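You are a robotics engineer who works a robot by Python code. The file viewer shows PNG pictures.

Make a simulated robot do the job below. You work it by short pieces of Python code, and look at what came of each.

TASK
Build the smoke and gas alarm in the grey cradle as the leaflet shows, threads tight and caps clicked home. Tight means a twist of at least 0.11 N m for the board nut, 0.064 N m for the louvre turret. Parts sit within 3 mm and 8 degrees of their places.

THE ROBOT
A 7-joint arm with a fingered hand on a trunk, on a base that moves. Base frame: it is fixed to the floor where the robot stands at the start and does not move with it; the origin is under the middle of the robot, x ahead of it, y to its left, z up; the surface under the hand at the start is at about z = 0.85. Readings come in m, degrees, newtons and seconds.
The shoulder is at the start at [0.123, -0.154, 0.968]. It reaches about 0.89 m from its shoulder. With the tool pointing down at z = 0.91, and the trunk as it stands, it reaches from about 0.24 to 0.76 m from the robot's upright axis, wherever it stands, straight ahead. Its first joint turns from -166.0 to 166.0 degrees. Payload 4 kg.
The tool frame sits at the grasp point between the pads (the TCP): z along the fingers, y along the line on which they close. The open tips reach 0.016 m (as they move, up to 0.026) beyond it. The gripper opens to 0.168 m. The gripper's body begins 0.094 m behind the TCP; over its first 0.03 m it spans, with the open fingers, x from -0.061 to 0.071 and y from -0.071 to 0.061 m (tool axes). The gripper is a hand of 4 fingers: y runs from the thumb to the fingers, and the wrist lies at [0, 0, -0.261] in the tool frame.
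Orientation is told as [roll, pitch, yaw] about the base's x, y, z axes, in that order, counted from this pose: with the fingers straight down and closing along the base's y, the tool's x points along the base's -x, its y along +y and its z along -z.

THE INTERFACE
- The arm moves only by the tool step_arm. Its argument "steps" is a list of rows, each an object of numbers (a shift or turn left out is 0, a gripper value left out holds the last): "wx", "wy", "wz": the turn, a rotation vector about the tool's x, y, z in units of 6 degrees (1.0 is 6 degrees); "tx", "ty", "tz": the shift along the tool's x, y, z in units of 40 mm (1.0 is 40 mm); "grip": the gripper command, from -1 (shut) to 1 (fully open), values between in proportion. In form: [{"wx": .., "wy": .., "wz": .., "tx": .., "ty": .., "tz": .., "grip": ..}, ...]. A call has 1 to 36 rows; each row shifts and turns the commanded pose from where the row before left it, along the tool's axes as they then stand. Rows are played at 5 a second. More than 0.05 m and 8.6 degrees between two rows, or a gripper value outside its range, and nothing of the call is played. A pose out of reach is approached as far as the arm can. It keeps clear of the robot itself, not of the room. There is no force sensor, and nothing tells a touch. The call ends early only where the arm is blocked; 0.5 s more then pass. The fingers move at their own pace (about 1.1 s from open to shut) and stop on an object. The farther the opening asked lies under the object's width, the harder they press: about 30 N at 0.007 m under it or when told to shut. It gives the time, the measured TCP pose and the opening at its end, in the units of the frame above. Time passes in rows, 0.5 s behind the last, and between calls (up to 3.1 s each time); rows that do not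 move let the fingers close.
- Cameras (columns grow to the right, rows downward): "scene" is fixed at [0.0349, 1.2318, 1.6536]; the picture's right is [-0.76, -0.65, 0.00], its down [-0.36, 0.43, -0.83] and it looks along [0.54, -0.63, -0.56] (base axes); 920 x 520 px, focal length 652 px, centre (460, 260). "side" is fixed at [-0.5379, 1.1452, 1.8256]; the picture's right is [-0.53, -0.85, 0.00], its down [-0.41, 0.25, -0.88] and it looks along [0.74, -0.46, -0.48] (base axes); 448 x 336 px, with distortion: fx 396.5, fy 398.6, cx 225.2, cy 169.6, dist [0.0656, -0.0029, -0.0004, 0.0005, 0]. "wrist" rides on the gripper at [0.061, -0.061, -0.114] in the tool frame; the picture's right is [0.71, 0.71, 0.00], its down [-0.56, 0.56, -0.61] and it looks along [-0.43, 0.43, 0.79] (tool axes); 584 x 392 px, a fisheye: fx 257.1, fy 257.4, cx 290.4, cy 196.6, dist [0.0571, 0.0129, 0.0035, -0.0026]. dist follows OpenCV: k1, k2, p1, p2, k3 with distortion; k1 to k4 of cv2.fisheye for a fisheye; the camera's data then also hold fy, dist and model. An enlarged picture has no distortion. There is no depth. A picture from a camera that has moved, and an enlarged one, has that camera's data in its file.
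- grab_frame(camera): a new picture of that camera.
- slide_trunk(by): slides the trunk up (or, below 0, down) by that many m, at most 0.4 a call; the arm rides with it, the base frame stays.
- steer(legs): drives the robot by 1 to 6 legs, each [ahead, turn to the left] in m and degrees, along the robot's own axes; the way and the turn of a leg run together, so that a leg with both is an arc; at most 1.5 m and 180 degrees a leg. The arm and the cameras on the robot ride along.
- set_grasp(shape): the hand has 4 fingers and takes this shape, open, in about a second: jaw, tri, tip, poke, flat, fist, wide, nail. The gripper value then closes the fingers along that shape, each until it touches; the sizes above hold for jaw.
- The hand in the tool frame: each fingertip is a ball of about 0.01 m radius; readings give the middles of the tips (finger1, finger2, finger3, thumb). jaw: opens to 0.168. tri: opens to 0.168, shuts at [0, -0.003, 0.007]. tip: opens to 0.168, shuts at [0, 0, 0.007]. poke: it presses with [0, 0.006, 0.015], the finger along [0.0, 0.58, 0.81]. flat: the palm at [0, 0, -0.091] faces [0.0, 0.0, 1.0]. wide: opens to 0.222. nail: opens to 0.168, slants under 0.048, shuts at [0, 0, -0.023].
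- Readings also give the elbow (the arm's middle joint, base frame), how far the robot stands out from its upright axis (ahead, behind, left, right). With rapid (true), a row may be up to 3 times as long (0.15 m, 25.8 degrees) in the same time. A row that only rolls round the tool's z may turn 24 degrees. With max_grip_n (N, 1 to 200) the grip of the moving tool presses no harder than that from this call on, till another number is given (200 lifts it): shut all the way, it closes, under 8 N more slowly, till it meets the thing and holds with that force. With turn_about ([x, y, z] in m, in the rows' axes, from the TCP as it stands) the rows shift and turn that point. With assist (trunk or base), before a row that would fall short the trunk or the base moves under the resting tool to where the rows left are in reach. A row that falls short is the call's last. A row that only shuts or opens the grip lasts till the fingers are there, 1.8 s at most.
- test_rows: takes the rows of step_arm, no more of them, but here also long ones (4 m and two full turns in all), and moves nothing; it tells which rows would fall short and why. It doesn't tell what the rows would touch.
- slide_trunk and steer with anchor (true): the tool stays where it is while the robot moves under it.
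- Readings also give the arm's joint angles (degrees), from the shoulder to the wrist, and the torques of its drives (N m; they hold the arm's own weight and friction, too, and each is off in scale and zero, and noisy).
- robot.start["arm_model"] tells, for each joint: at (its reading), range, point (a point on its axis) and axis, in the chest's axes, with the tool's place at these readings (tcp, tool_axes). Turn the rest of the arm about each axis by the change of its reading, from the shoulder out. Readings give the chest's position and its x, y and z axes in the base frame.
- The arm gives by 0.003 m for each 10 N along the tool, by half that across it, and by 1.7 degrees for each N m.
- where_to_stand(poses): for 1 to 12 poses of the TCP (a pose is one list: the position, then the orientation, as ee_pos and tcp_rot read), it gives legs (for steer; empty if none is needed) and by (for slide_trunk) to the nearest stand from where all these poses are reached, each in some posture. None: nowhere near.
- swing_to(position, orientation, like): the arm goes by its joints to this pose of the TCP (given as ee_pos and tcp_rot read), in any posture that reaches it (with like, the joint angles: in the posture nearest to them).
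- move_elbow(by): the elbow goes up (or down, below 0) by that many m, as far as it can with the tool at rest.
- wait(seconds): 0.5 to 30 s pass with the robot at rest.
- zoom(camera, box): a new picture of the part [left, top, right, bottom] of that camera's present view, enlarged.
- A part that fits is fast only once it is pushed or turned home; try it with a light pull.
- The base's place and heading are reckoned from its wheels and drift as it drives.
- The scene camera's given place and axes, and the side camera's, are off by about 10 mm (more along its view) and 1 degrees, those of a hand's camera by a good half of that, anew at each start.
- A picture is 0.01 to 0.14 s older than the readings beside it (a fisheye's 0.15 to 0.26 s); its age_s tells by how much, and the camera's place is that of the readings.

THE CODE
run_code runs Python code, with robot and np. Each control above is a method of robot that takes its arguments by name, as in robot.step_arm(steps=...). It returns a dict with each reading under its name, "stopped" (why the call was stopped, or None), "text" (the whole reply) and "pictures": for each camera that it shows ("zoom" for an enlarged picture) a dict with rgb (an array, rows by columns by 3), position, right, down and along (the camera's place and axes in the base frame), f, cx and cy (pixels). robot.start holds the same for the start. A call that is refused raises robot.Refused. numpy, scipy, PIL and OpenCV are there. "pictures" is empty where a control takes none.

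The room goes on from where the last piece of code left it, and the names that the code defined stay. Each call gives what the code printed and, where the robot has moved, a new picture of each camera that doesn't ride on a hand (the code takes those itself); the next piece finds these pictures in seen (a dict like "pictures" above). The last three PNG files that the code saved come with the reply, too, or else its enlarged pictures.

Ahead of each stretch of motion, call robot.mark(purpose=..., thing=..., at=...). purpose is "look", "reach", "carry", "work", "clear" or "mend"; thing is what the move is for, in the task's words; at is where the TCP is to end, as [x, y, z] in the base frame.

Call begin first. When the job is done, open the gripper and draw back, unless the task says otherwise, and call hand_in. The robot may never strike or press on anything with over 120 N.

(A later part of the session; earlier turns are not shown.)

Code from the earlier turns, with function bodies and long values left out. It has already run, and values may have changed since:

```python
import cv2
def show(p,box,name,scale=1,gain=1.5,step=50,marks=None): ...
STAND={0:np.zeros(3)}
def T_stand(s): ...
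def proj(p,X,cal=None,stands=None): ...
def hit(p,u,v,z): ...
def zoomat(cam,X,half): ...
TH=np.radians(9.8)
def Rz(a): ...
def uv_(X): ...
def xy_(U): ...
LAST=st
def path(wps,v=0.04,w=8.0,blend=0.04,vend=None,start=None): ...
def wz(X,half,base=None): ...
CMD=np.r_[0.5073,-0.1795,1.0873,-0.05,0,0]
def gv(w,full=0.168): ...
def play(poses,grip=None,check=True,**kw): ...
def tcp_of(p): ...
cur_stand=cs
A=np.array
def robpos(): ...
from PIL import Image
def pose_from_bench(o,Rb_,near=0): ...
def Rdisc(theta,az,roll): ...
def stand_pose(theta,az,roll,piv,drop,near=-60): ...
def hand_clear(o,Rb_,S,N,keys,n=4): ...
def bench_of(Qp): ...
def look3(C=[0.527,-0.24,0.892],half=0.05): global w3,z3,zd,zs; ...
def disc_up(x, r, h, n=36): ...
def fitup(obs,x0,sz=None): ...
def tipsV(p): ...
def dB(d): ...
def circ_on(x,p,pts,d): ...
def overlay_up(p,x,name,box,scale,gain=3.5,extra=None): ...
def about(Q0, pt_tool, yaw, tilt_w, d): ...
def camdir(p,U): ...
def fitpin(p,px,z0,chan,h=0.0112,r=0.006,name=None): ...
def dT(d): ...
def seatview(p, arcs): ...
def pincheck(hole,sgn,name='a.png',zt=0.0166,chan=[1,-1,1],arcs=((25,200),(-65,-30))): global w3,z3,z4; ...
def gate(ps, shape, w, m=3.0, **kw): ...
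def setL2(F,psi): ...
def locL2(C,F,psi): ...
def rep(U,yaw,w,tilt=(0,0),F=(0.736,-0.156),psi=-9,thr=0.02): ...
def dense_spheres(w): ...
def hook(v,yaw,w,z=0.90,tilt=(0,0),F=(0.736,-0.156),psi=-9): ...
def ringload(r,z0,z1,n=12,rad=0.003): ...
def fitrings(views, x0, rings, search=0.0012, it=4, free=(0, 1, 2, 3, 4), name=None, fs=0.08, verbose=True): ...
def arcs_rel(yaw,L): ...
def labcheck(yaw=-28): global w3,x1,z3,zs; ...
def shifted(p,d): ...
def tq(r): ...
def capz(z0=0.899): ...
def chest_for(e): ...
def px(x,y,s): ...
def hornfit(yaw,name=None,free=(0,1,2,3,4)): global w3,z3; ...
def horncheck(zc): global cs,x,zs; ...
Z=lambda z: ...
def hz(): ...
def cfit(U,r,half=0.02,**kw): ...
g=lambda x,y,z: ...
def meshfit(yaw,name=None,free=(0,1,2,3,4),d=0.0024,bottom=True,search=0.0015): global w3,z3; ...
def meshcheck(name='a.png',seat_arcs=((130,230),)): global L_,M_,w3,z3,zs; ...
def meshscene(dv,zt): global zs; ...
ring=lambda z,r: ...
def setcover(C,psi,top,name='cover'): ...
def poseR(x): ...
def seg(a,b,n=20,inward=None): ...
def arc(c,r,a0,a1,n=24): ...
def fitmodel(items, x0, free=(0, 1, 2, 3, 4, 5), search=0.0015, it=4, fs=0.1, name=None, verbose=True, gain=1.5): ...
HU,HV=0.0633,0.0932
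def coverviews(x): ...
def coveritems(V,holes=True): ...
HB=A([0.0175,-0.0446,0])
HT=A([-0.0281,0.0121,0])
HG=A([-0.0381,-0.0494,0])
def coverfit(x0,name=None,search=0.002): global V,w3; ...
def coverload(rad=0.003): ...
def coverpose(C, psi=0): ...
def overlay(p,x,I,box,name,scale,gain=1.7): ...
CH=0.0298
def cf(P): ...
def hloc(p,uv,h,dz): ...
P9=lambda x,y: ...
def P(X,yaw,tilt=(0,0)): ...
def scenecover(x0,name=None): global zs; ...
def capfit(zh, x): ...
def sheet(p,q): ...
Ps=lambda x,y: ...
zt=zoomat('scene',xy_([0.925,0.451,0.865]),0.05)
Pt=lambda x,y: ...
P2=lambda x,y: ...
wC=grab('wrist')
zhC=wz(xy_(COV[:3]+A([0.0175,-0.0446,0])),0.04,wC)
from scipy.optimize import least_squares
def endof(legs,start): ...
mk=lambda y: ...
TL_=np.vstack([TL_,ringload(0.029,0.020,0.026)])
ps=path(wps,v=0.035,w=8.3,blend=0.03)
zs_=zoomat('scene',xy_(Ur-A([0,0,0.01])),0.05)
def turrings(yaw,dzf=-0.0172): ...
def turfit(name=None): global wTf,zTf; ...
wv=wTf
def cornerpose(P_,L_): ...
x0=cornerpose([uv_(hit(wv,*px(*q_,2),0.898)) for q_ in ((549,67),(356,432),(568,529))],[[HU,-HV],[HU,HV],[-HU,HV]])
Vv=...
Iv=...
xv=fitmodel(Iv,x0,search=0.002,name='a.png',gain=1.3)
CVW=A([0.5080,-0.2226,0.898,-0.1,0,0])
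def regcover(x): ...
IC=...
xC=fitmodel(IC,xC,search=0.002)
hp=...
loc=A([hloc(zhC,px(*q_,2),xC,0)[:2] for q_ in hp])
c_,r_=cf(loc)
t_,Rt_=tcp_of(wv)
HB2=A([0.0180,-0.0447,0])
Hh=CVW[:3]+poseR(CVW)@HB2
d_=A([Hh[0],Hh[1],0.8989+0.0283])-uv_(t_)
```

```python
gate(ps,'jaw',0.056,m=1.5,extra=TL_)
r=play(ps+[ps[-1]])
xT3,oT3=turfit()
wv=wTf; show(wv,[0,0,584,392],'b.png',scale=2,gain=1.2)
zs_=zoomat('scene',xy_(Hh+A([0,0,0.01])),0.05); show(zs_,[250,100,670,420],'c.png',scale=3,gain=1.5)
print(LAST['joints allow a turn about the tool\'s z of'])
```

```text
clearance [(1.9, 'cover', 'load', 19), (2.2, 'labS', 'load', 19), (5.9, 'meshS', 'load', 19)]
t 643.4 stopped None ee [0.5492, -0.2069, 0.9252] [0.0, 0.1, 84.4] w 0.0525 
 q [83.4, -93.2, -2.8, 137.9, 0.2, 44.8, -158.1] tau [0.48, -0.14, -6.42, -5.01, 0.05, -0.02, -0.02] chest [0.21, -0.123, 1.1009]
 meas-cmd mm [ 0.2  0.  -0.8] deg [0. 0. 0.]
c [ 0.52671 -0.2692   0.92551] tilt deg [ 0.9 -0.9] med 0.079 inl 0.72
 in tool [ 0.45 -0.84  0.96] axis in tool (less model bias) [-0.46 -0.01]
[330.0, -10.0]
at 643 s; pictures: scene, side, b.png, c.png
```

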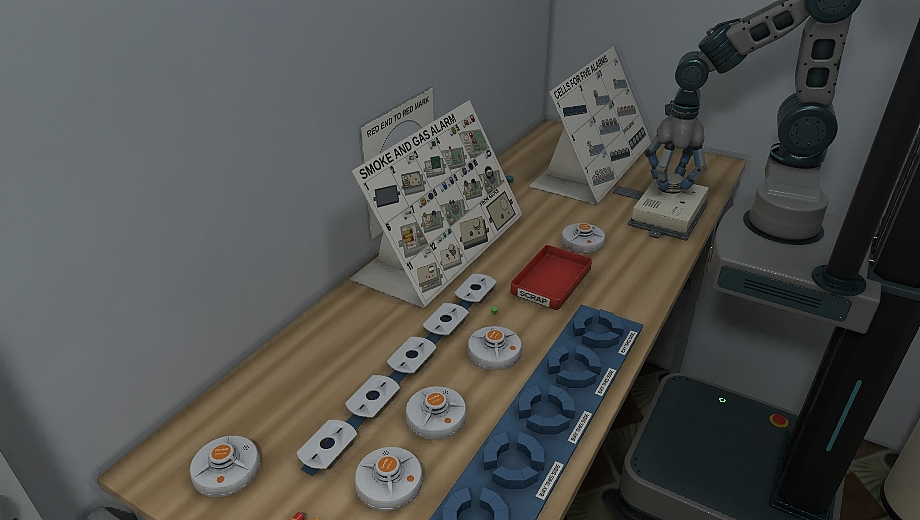

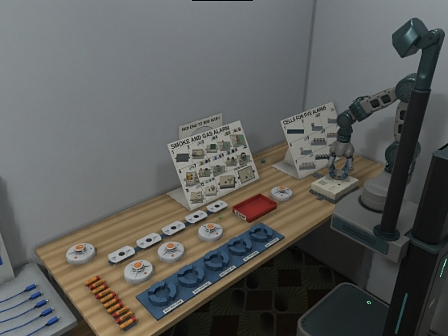

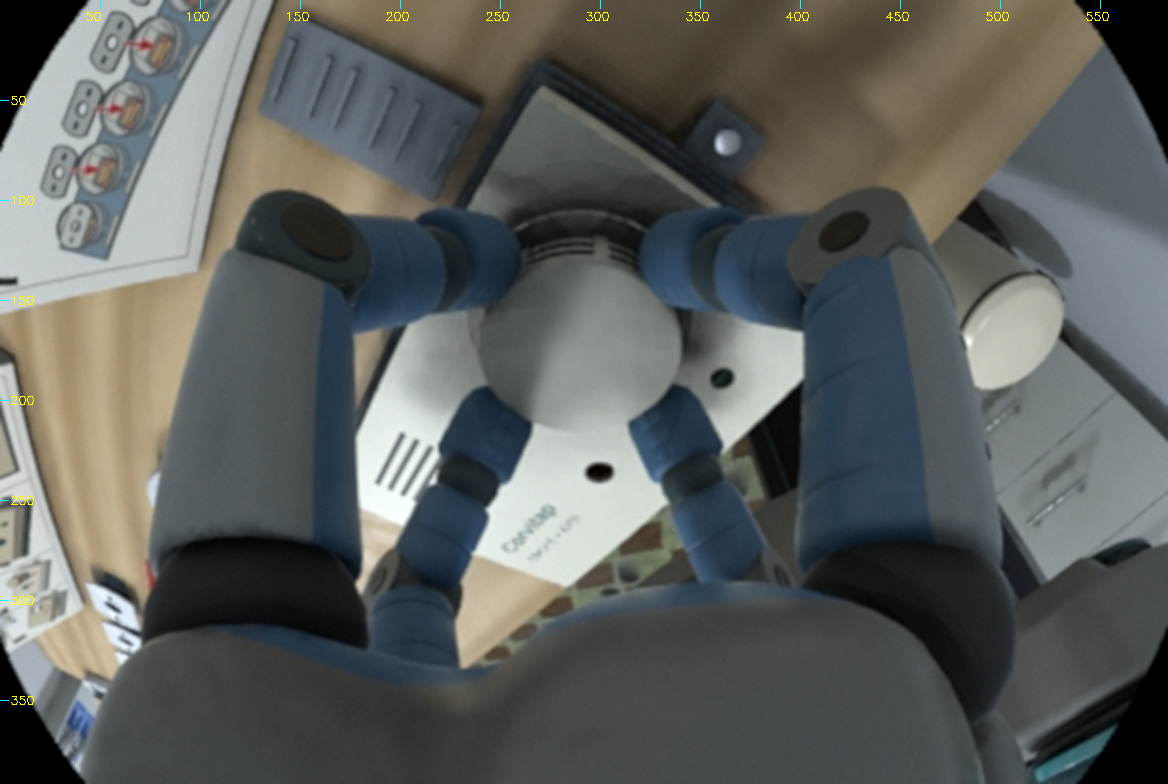

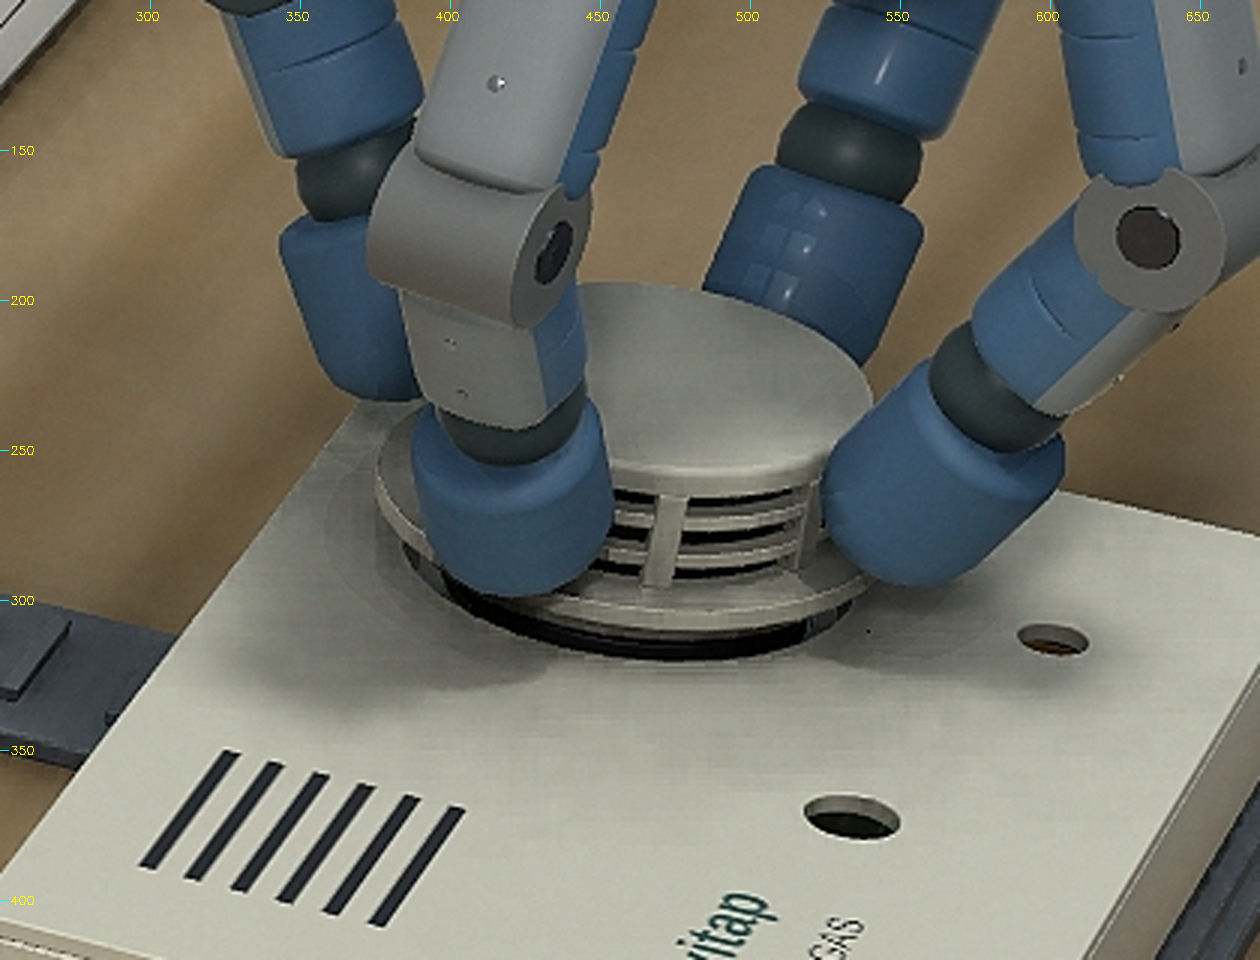

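```python
def covA(wv,x0,name=None):
    R_=poseR(x0)
    Vv=[wz(xy_(x0[:3]+R_@A(c)),h,wv) for c,h in (([0.035,-0.07,0],0.045),([0.04,0.05,0],0.05),([-0.04,0.05,0],0.055),([-0.05,-0.045,0],0.035))]
    Iv=[(Vv[0],seg([HU,-0.09,0],[HU,-0.055,0]),-1),(Vv[0],seg([0.0,-HV,-CH],[0.06,-HV,-CH]),-1),
        (Vv[1],seg([HU,0.005,0],[HU,0.045,0]),-1,(0,0,1)),(Vv[2],seg([-0.025,HV,0],[-0.055,HV,0]),-1,(0,0,1)),(Vv[2],seg([-HU,0.08,0],[-HU,0.02,0]),-1,(0,0,1)),(Vv[3],seg([-HU,-0.02,0],[-HU,-0.06,0]),-1,(0,0,1)),
        (Vv[2],arc(HT,0.00587,-130,30,16),1),(Vv[3],arc(HG,0.0044,-110,50,12),1)]
    return fitmodel(Iv,x0,search=0.002,name=name,gain=1.3)
xv=covA(wv,CVW,'a.png')
hw=xv[:3]+poseR(xv)@HB2; t_,Rt_=tcp_of(wv); print('hole',hw.round(5),'tcp',uv_(t_).round(5),'turret',xT3[:3].round(5))
Ps=lambda x,y:((x+.5)/3-.5+250,(y+.5)/3-.5+100)
hs=A([uv_(hit(zs_,*Ps(*q_),0.898))[:2] for q_ in ((404,548),(425,585),(480,620),(570,649),(680,661),(780,647),(830,625),(852,603))]); print('hole scene',cf(hs))
def cfr(Pp,r):
    so=least_squares(lambda c:np.linalg.norm(Pp-c,axis=1)-r,cf(Pp)[0]); return so.x
print(cfr(hs,0.0298))
for z_ in (0.908,0.909,0.910):
    fs_=A([uv_(hit(zs_,*Ps(*q_),z_))[:2] for q_ in ((377,470),(385,497),(420,537),(560,594),(680,611),(780,602),(850,580),(392,432))]); 
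    ts_=A([uv_(hit(zs_,*Ps(*q_),z_+0.0164))[:2] for q_ in ((590,283),(660,286),(740,299),(810,328),(855,364),(872,400))])
    print(z_,'flange',cfr(fs_,0.03385).round(5),'top',cfr(ts_,0.0276).round(5))
```

```text
pose [ 0.50827 -0.22371  0.89817] [-0.12  0.35  0.07] med 0.034 per edge [-0.0, 0.0, -0.0, 0.0, -0.0, -0.02, 0.02, -0.15]
hole [ 0.52617 -0.26845  0.898  ] tcp [ 0.52598 -0.26858  0.92646] turret [ 0.52671 -0.2692   0.92551]
hole scene (array([ 0.52576783, -0.2668269 ]), np.float64(0.029955635542861455))
[ 0.52571103 -0.26662942]
0.908 flange [ 0.52619 -0.26601] top [ 0.52637 -0.26872]
0.909 flange [ 0.52579 -0.2641 ] top [ 0.52599 -0.26666]
0.91 flange [ 0.52539 -0.2622 ] top [ 0.52561 -0.2646 ]
at 643 s; pictures: a.png
```

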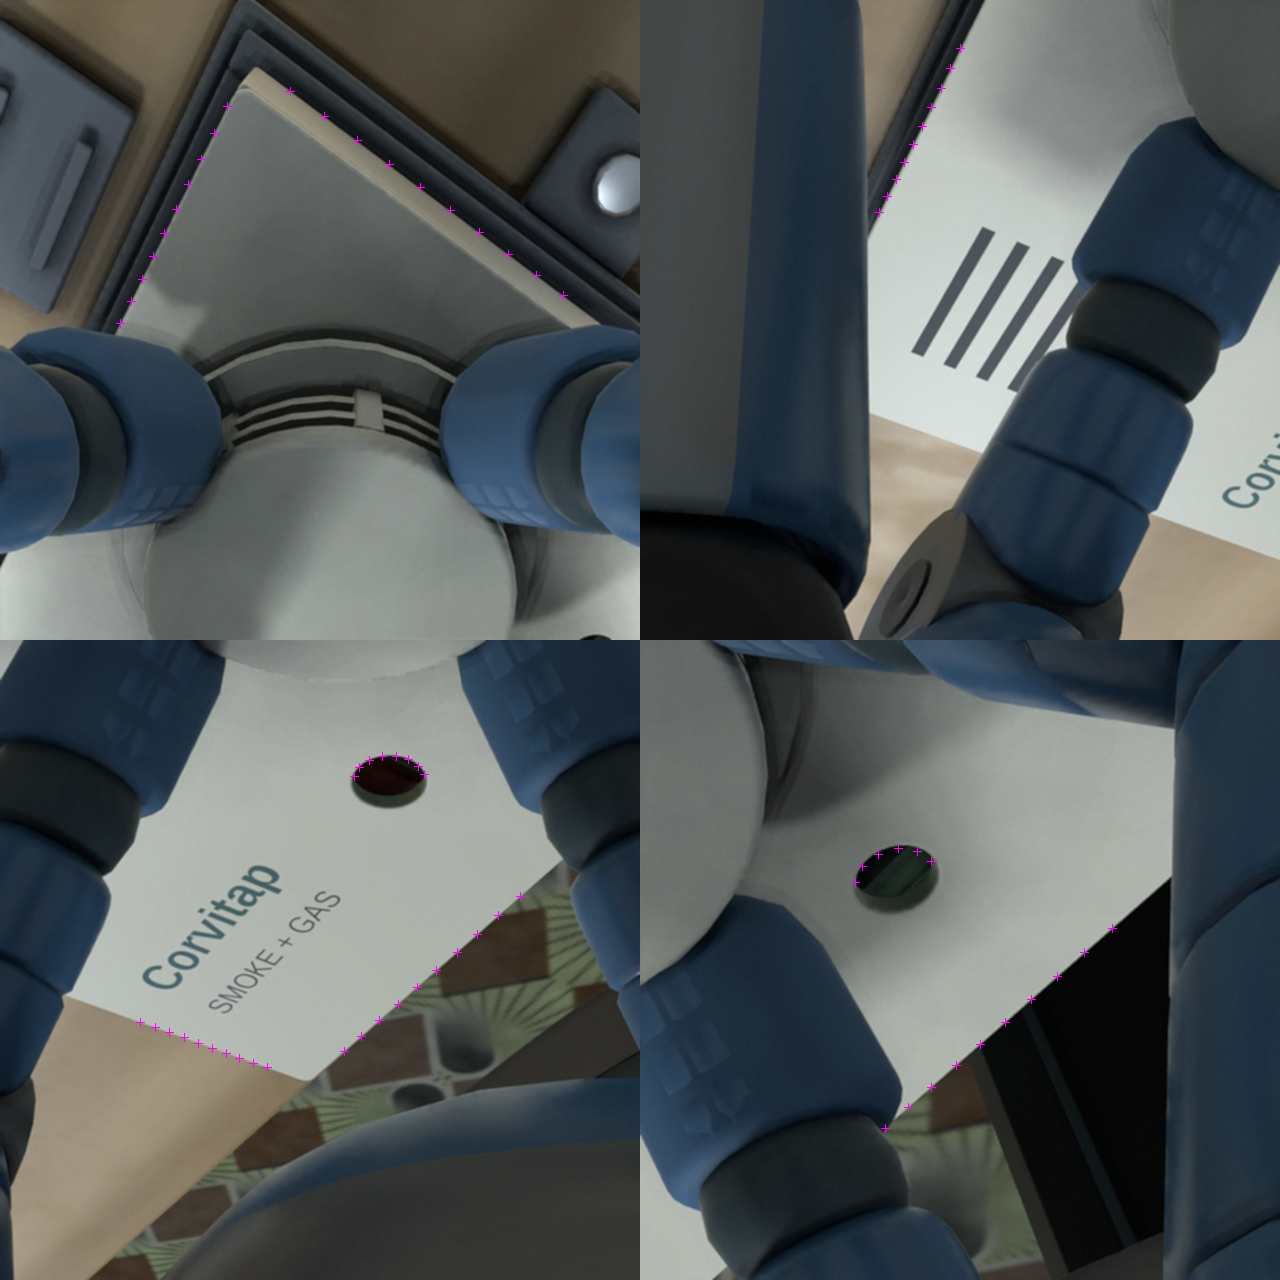

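```python
ps=[CMD+dB([0,0,-d]) for d in (0.0015,0.0035,0.005,0.006,0.006)]
r=play(ps)
xT4,oT4=turfit(); xv4=covA(wTf,xv)
print('turret - hole',((xT4[:3]-(xv4[:3]+poseR(xv4)@HB2))*1000).round(2))
zs_=zoomat('scene',xy_(Hh+A([0,0,0.01])),0.05); show(zs_,[250,100,670,420],'c.png',scale=3,gain=1.5)
```

```text
t 645.0 stopped None ee [0.549, -0.2065, 0.9223] [0.0, 0.0, 84.4] w 0.053 
 q [83.3, -93.1, -2.1, 138.3, 0.1, 43.7, -158.0] tau [0.35, -0.01, -5.84, -4.43, 0.29, -0.19, -0.01] chest [0.2099, -0.1229, 1.1009]
 meas-cmd mm [-0.   0.4  2.3] deg [ 0.    0.1  -0.01]
c [ 0.52653 -0.2683   0.92188] tilt deg [ 1.8 -0.9] med 0.065 inl 0.79
 in tool [ 0.35 -0.73  0.6 ] axis in tool (less model bias) [-0.65 -0.81]
pose [ 0.50847 -0.22323  0.89888] [-0.05  0.35  0.03] med 0.037 per edge [-0.04, 0.01, 0.07, -0.04, 0.03, -0.04, -0.0, -0.18]
turret - hole [ 0.1  -0.36 23.14]
at 645 s; pictures: scene, side, c.png
```

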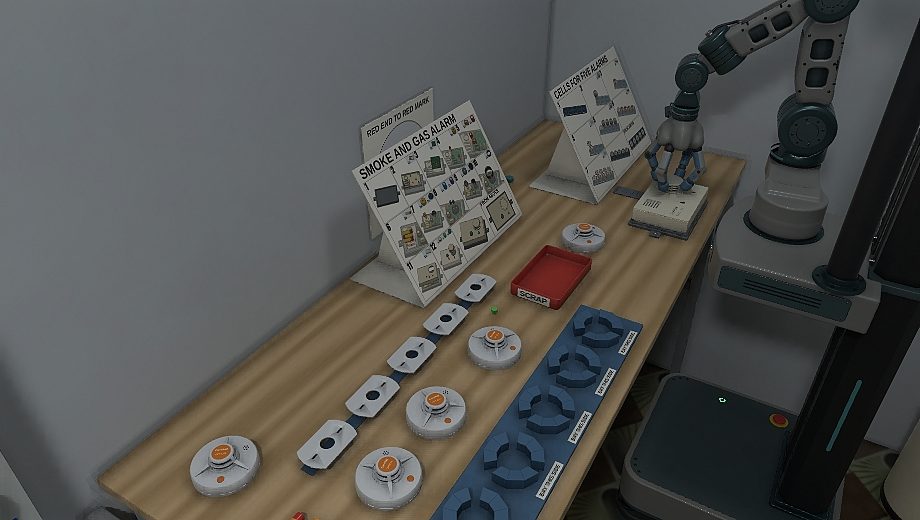

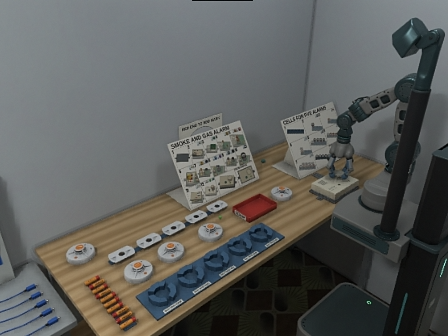

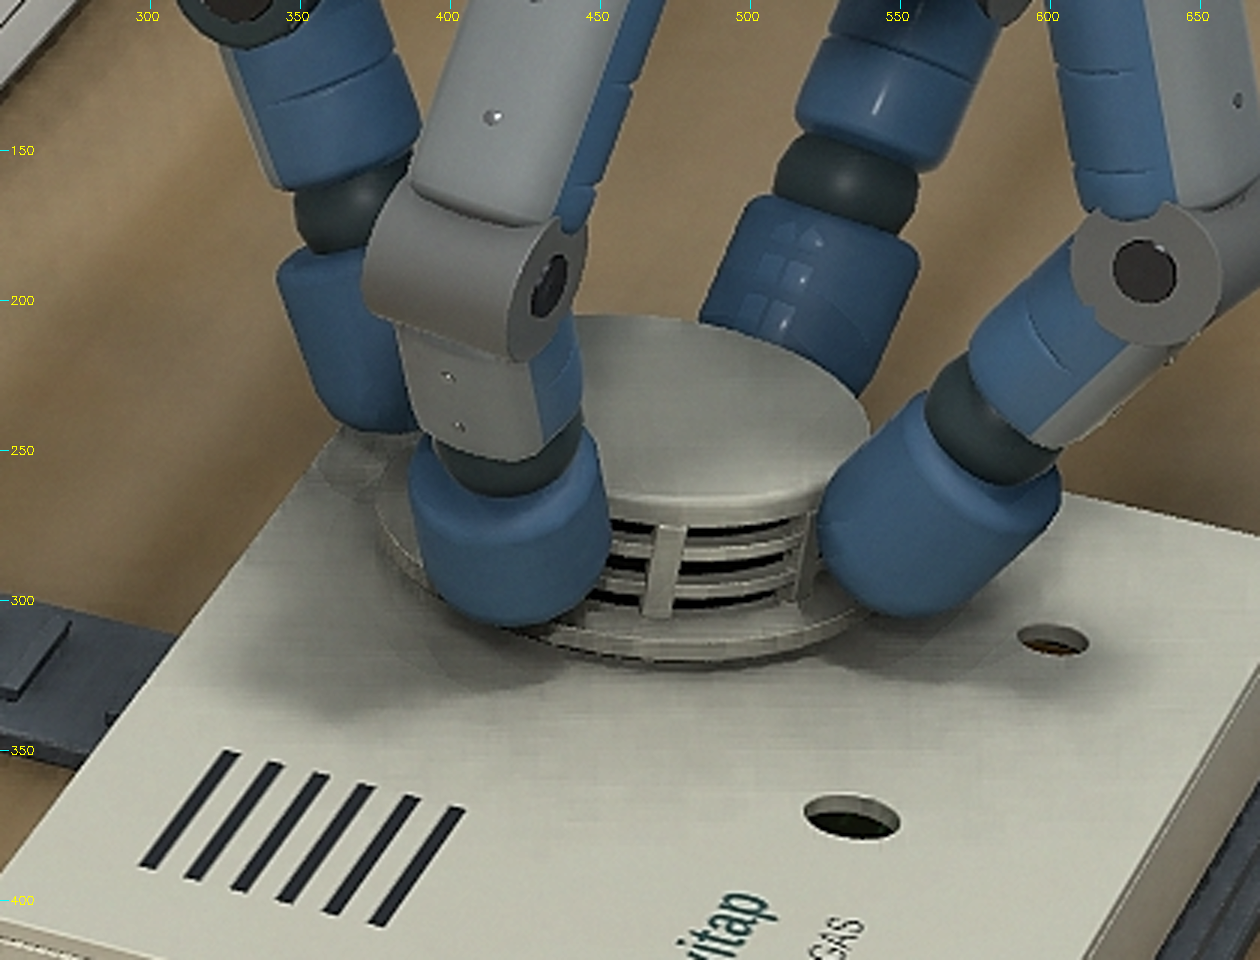

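```python
print(CMD)
def roll(total,step=22):
    n=int(np.ceil(abs(total)/step))+1; sp=np.ones(n); sp[0]=0.5; sp[-1]=0.5; a=np.cumsum(sp)/sp.sum()*total
    return [CMD+A([0,0,0,x_,0,0]) for x_ in a]
def postang(z=None):
    # bench angle (mod 45) of the posts, from the scene picture
    global zs_
    zs_=zoomat('scene',xy_(Hh+A([0,0,0.01])),0.05); return zs_
ps=roll(-322); gate(ps,'jaw',0.056,m=2)
robot.mark(purpose='work',thing='louvre turret',at=[float(a) for a in xy_(bench_of(CMD)[0])])
zsA=zs_; zTA=zTf
r=play(ps+[ps[-1]],max_grip_n=3.5)
xT5,oT5=turfit(); wv=wTf
show(wv,[0,0,584,392],'a.png',scale=2,gain=1.2)
Image.fromarray(np.hstack([show(z_,[100,40,484,460],None,scale=2,gain=1.5) for z_ in (zTA,zTf)])).save('b.png')
zs_=zoomat('scene',xy_(Hh+A([0,0,0.01])),0.05); show(zs_,[250,100,670,420],'c.png',scale=3,gain=1.5)
```

```text
[ 5.49045461e-01 -2.06905137e-01  9.19990280e-01  8.44000000e+01
 -9.95227400e-02  9.75828998e-03]
clearance [(5.2, 'cover', 'f39', 0), (8.8, 'labS', 'f29', 7), (10.6, 'meshS', 'f29', 5)]
t 648.9 stopped None ee [0.5486, -0.2061, 0.921] [-0.1, 0.0, 122.6] w 0.0541 
 q [97.0, -105.4, 5.7, 129.3, 0.0, 44.8, 162.5] tau [0.35, 0.03, -8.55, -5.17, 0.14, -0.1, 0.06] chest [0.21, -0.1229, 1.101]
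 meas-cmd mm [-0.4  0.8  1. ] deg [ 0.2   0.15 -0.09]
c [ 0.52826 -0.26895  0.91958] tilt deg [ 2.1 -2.3] med 0.052 inl 0.8
 in tool [ 1.65 -0.96  0.45] axis in tool (less model bias) [1.84 0.18]
at 649 s; pictures: scene, side, a.png, b.png, c.png
```

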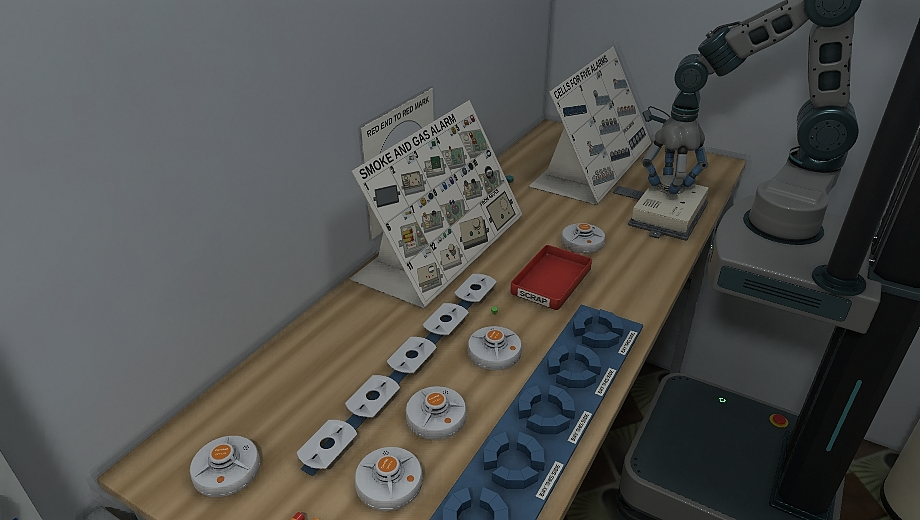

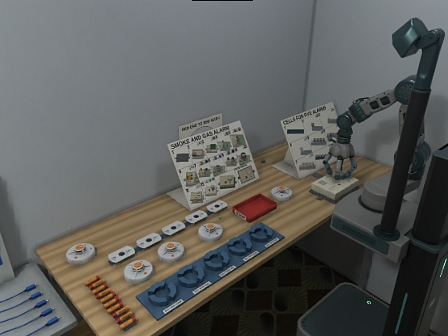

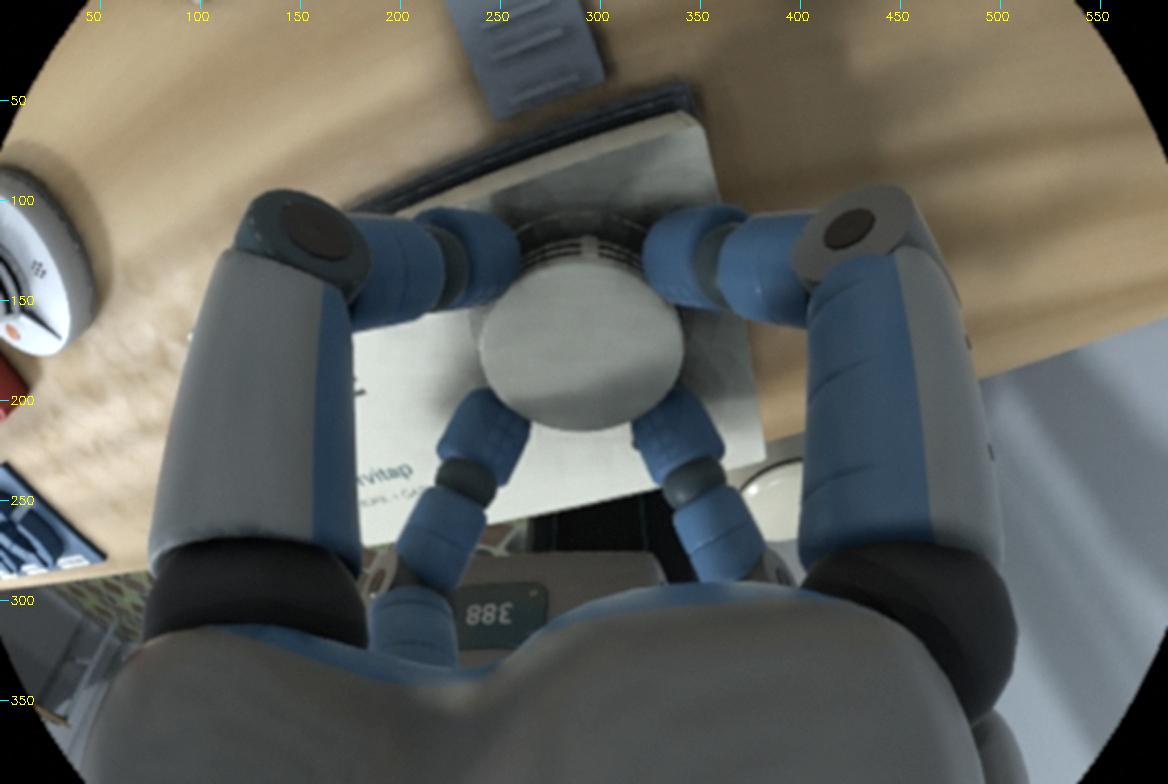

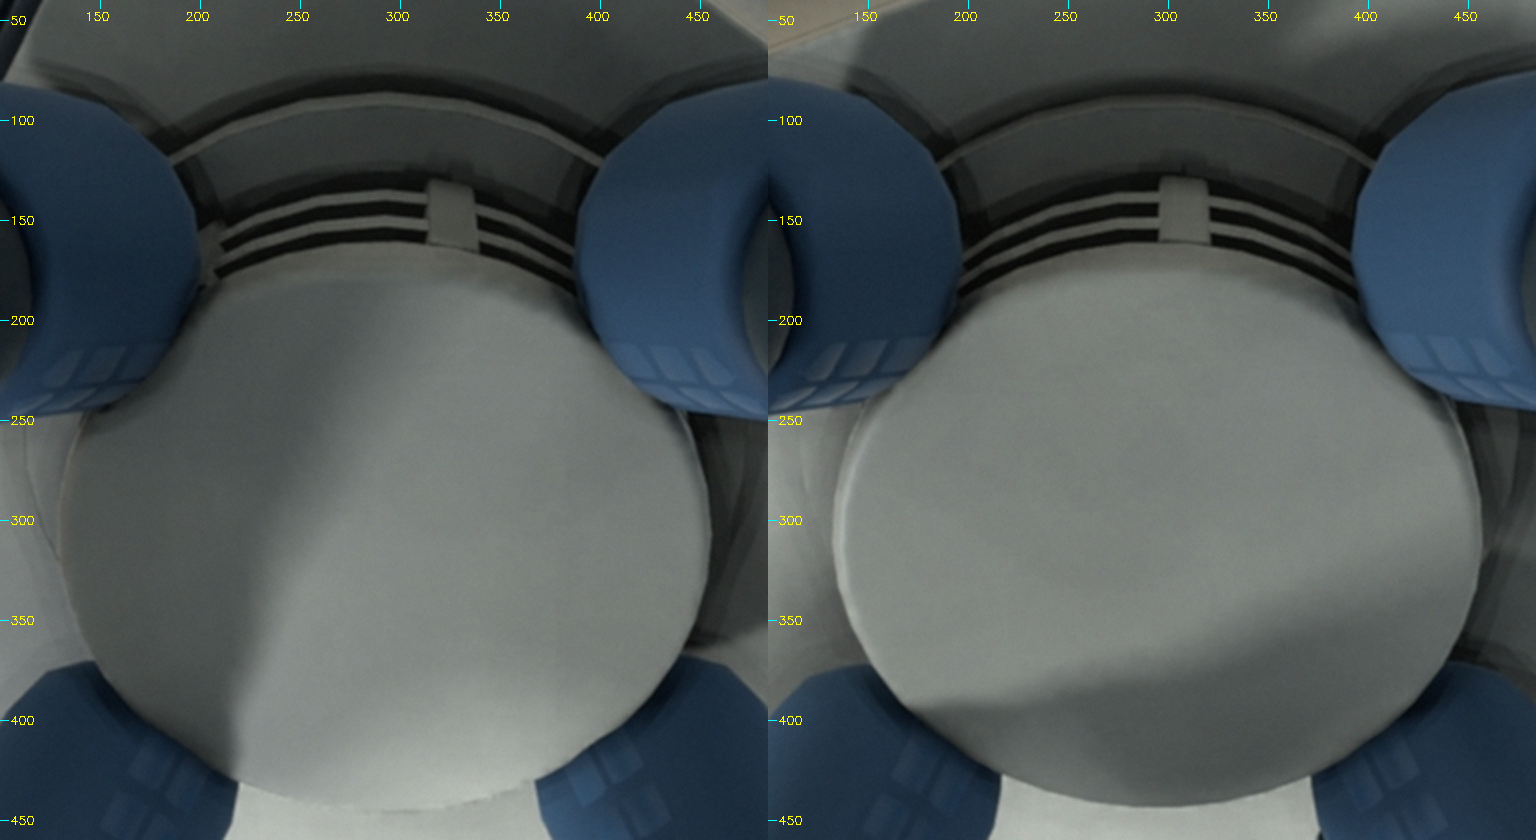

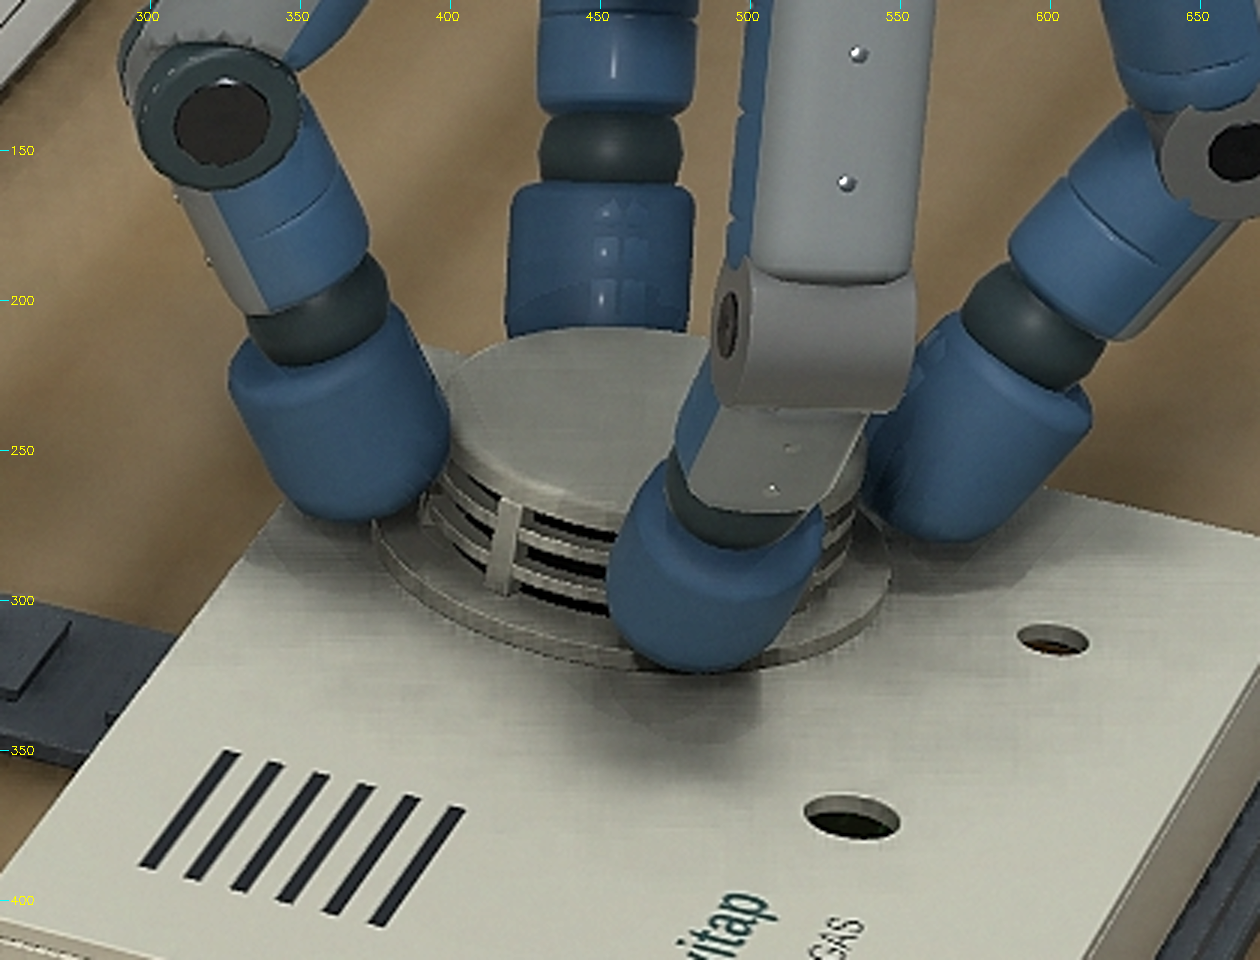

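```python
HS=A([0.52571,-0.26665,0.898])
def turz(p,arcs=((250,300),),fl=((30,80),),name=None):
    a=fitrings([p],np.r_[HS[:2],0.920,0,0],[[(-0.0005,0.0276,list(arcs),0)]],search=0.005,free=(2,),verbose=False,name=name)
    return round((a[2]-0.898)*1000,2)
print('set on',turz(zsA,((235,275),)),'after stroke 1',turz(zs_,((265,310),),name='a.png'))
print('table',round((fitrings([zt],A([0.929,0.451,0.876,0,0]),[[(-0.0005,0.0276,[(280,340)],0)]],search=0.005,free=(2,),verbose=False)[2]-0.8515)*1000,2))
zd_=zoomat('side',xy_(Hh+A([0,0,0.01])),0.05); show(zd_,[120,80,330,260],'b.png',scale=6,gain=1.5)
show(zs_,[360,240,560,340],'c.png',scale=8,gain=1.8)
```

```text
set on 23.32 after stroke 1 21.33
table 25.12
at 649 s; pictures: a.png, b.png, c.png
```

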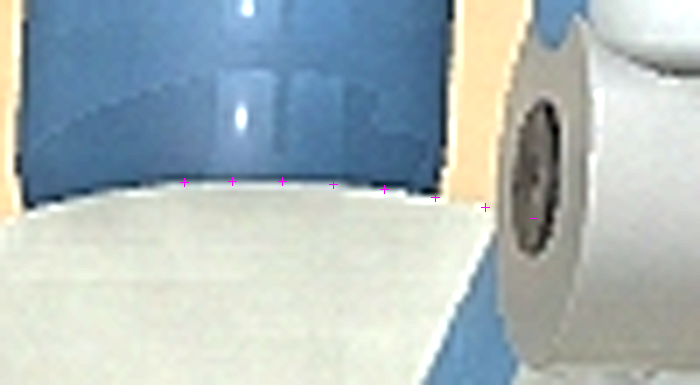

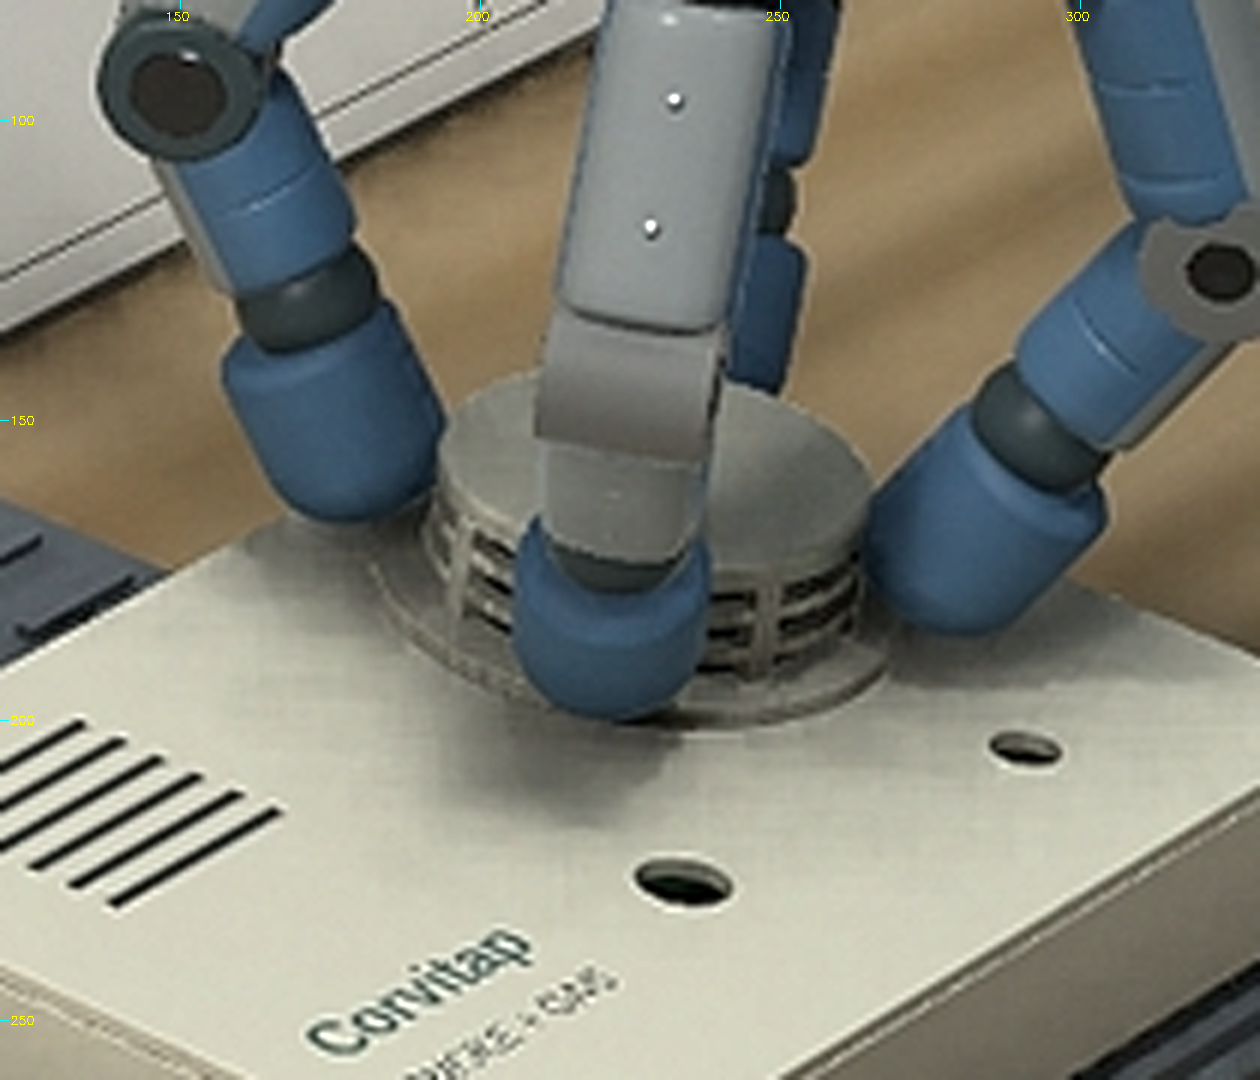

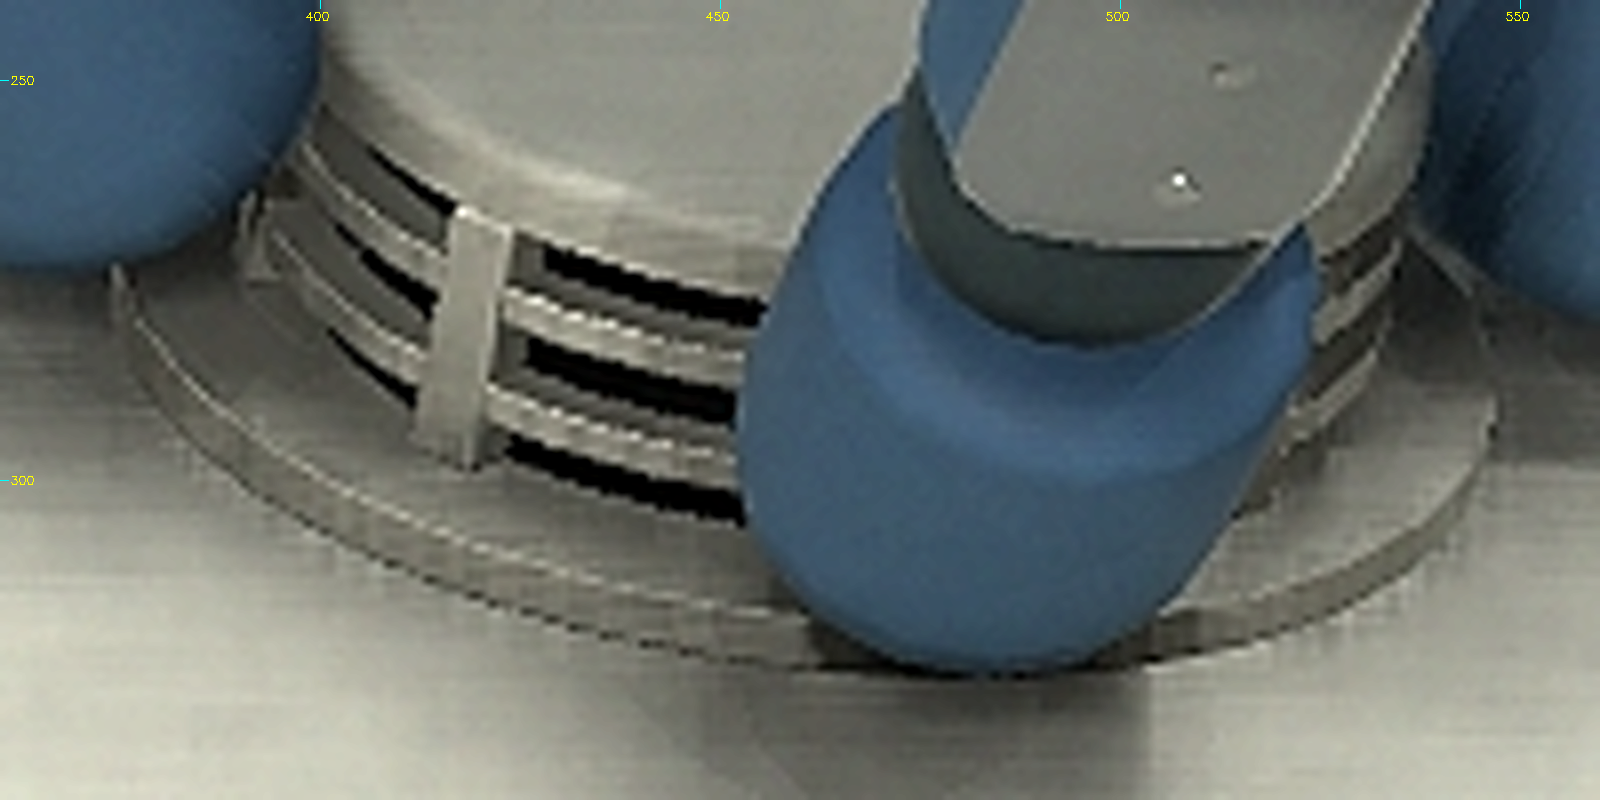

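```python
def flz(p,arcs=((45,85),(125,150))):
    a=fitrings([p],np.r_[HS[:2],0.8995,0,0],[[(0.0,0.03385,list(arcs),1)]],search=0.002,free=(2,),verbose=False)
    return round((a[2]-0.898)*1000,2)
print('flange bottom above cover',flz(zs_))
ps=[CMD.copy()]+roll(240,24); gate(ps,'jaw',0.068,m=2)
r=play(ps,grip=gv(0.068))
zsB=zoomat('scene',xy_(Hh+A([0,0,0.01])),0.05)
xT6,oT6=turfit(); print(LAST['joints allow a turn about the tool\'s z of'])
show(zsB,[250,100,670,420],'c.png',scale=3,gain=1.5)
```

```text
flange bottom above cover 0.23
clearance [(5.2, 'cover', 'f39', 0), (12.8, 'labS', 'f39', 6), (12.9, 'redS', 'f39', 0)]
t 652.4 stopped None ee [0.5492, -0.2071, 0.9216] [0.2, -0.1, 2.8] w 0.0677 
 q [80.8, -90.3, -3.2, 139.9, -0.2, 43.3, -76.5] tau [0.65, -0.67, -6.04, -4.41, 0.05, -0.08, 0.04] chest [0.2098, -0.1231, 1.101]
 meas-cmd mm [ 0.2 -0.2  1.6] deg [ 0.4  0.3 -0.1]
c [ 0.52465 -0.2684   0.91945] tilt deg [ 0.1 -1.1] med 0.076 inl 0.7
 in tool [ 0.61 -0.36  1.07] axis in tool (less model bias) [-1.31  0.26]
[250.0, -90.0]
at 652 s; pictures: scene, side, c.png
```

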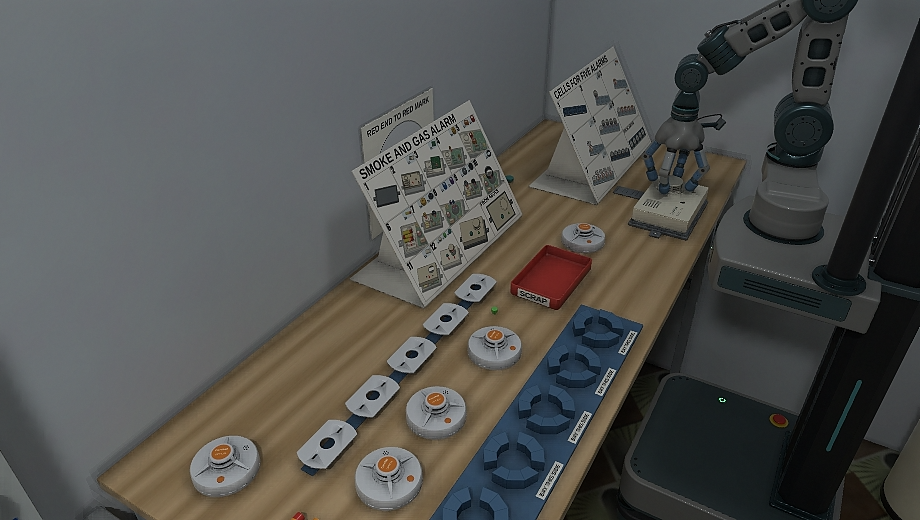

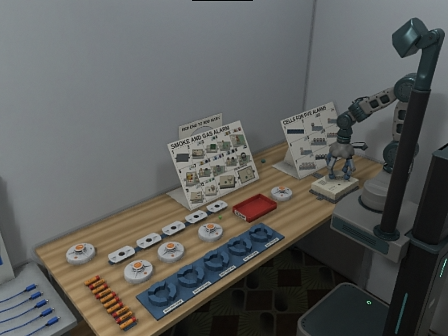

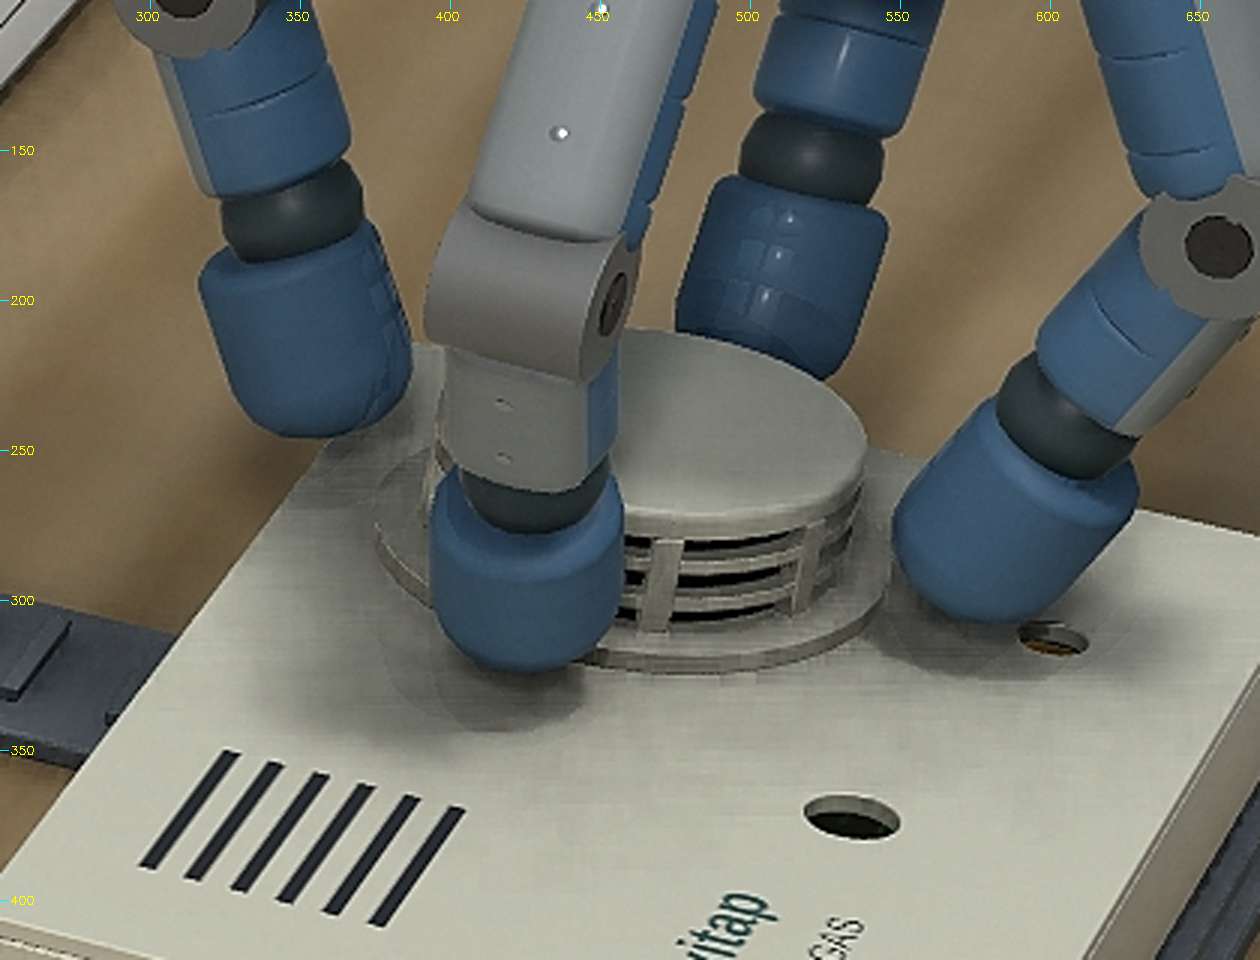

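```python
def posts(p,zc,name=None):
    # unwrap the louvre band seen from the scene camera; bright columns are the posts
    T=np.radians(np.arange(20,185,0.5)); zz_=zc+np.linspace(0.0005,-0.022,90)
    X=np.stack([HS[0]+0.0279*np.cos(T)[None,:]+0*zz_[:,None],HS[1]+0.0279*np.sin(T)[None,:]+0*zz_[:,None],zz_[:,None]+0*T[None,:]],-1)
    q=proj(p,X@Rz(TH).T).astype(np.float32); im=np.clip(cv2.remap(p['rgb'],q[...,0],q[...,1],cv2.INTER_CUBIC)*1.6,0,255).astype(np.uint8)
    im=cv2.resize(im,None,fx=4,fy=2,interpolation=cv2.INTER_CUBIC)
    for a in range(30,185,10): cv2.line(im,((a-20)*8,0),((a-20)*8,10),(0,255,255),1); cv2.putText(im,str(a),((a-20)*8-10,22),0,0.4,(255,255,0),1)
    return im
r=play([CMD.copy()],grip=gv(0.04),max_grip_n=3.5)
zsC=zoomat('scene',xy_(Hh+A([0,0,0.01])),0.05); xT7,_=turfit(); zTC=zTf
ps=roll(-100,20); r=play(ps+[ps[-1]])
zsD=zoomat('scene',xy_(Hh+A([0,0,0.01])),0.05); xT8,_=turfit(); zTD=zTf
print(turz(zsB,((235,270),)),turz(zsC,((235,270),)),turz(zsD,((235,270),)),turz(zs_,((265,310),)))
Image.fromarray(np.vstack([posts(p_,0.9193) for p_ in (zsA,zs_,zsB,zsC,zsD)])).save('a.png')
Image.fromarray(np.hstack([show(z_,[100,40,484,260],None,scale=2,gain=1.5) for z_ in (zTC,zTD)])).save('b.png')
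show(zsD,[250,100,670,420],'c.png',scale=3,gain=1.5)
```

```text
t 653.4 stopped None ee [0.5491, -0.207, 0.9213] [0.1, 0.0, 2.4] w 0.0522 
 q [80.9, -90.4, -3.2, 139.9, -0.2, 43.3, -76.2] tau [0.3, -0.21, -6.52, -4.98, 0.15, -0.2, 0.02] chest [0.21, -0.123, 1.101]
 meas-cmd mm [ 0.1 -0.1  1.3] deg [-0.    0.2  -0.01]
c [ 0.52535 -0.26953  0.9205 ] tilt deg [-0.6 -2.9] med 0.07 inl 0.82
 in tool [ 0.82 -1.21  0.15] axis in tool (less model bias) [-0.82 -1.68]
t 655.2 stopped None ee [0.5488, -0.2066, 0.922] [0.1, -0.3, -97.3] w 0.0523 
 q [74.8, -85.0, -7.2, 143.4, 0.5, 43.9, 23.8] tau [1.01, -0.05, -4.69, -4.51, 0.29, 0.2, 0.13] chest [0.2102, -0.1238, 1.0986]
 meas-cmd mm [-0.2  0.3  2. ] deg [ 0.3  -0.21 -0.07]
c [ 0.52609 -0.26796  0.92043] tilt deg [-1.5  0.8] med 0.059 inl 0.74
 in tool [ 0.37 -0.39  1.17] axis in tool (less model bias) [-1.19 -0.36]
21.41 21.38 21.38 21.33
at 655 s; pictures: scene, side, a.png, b.png, c.png
```

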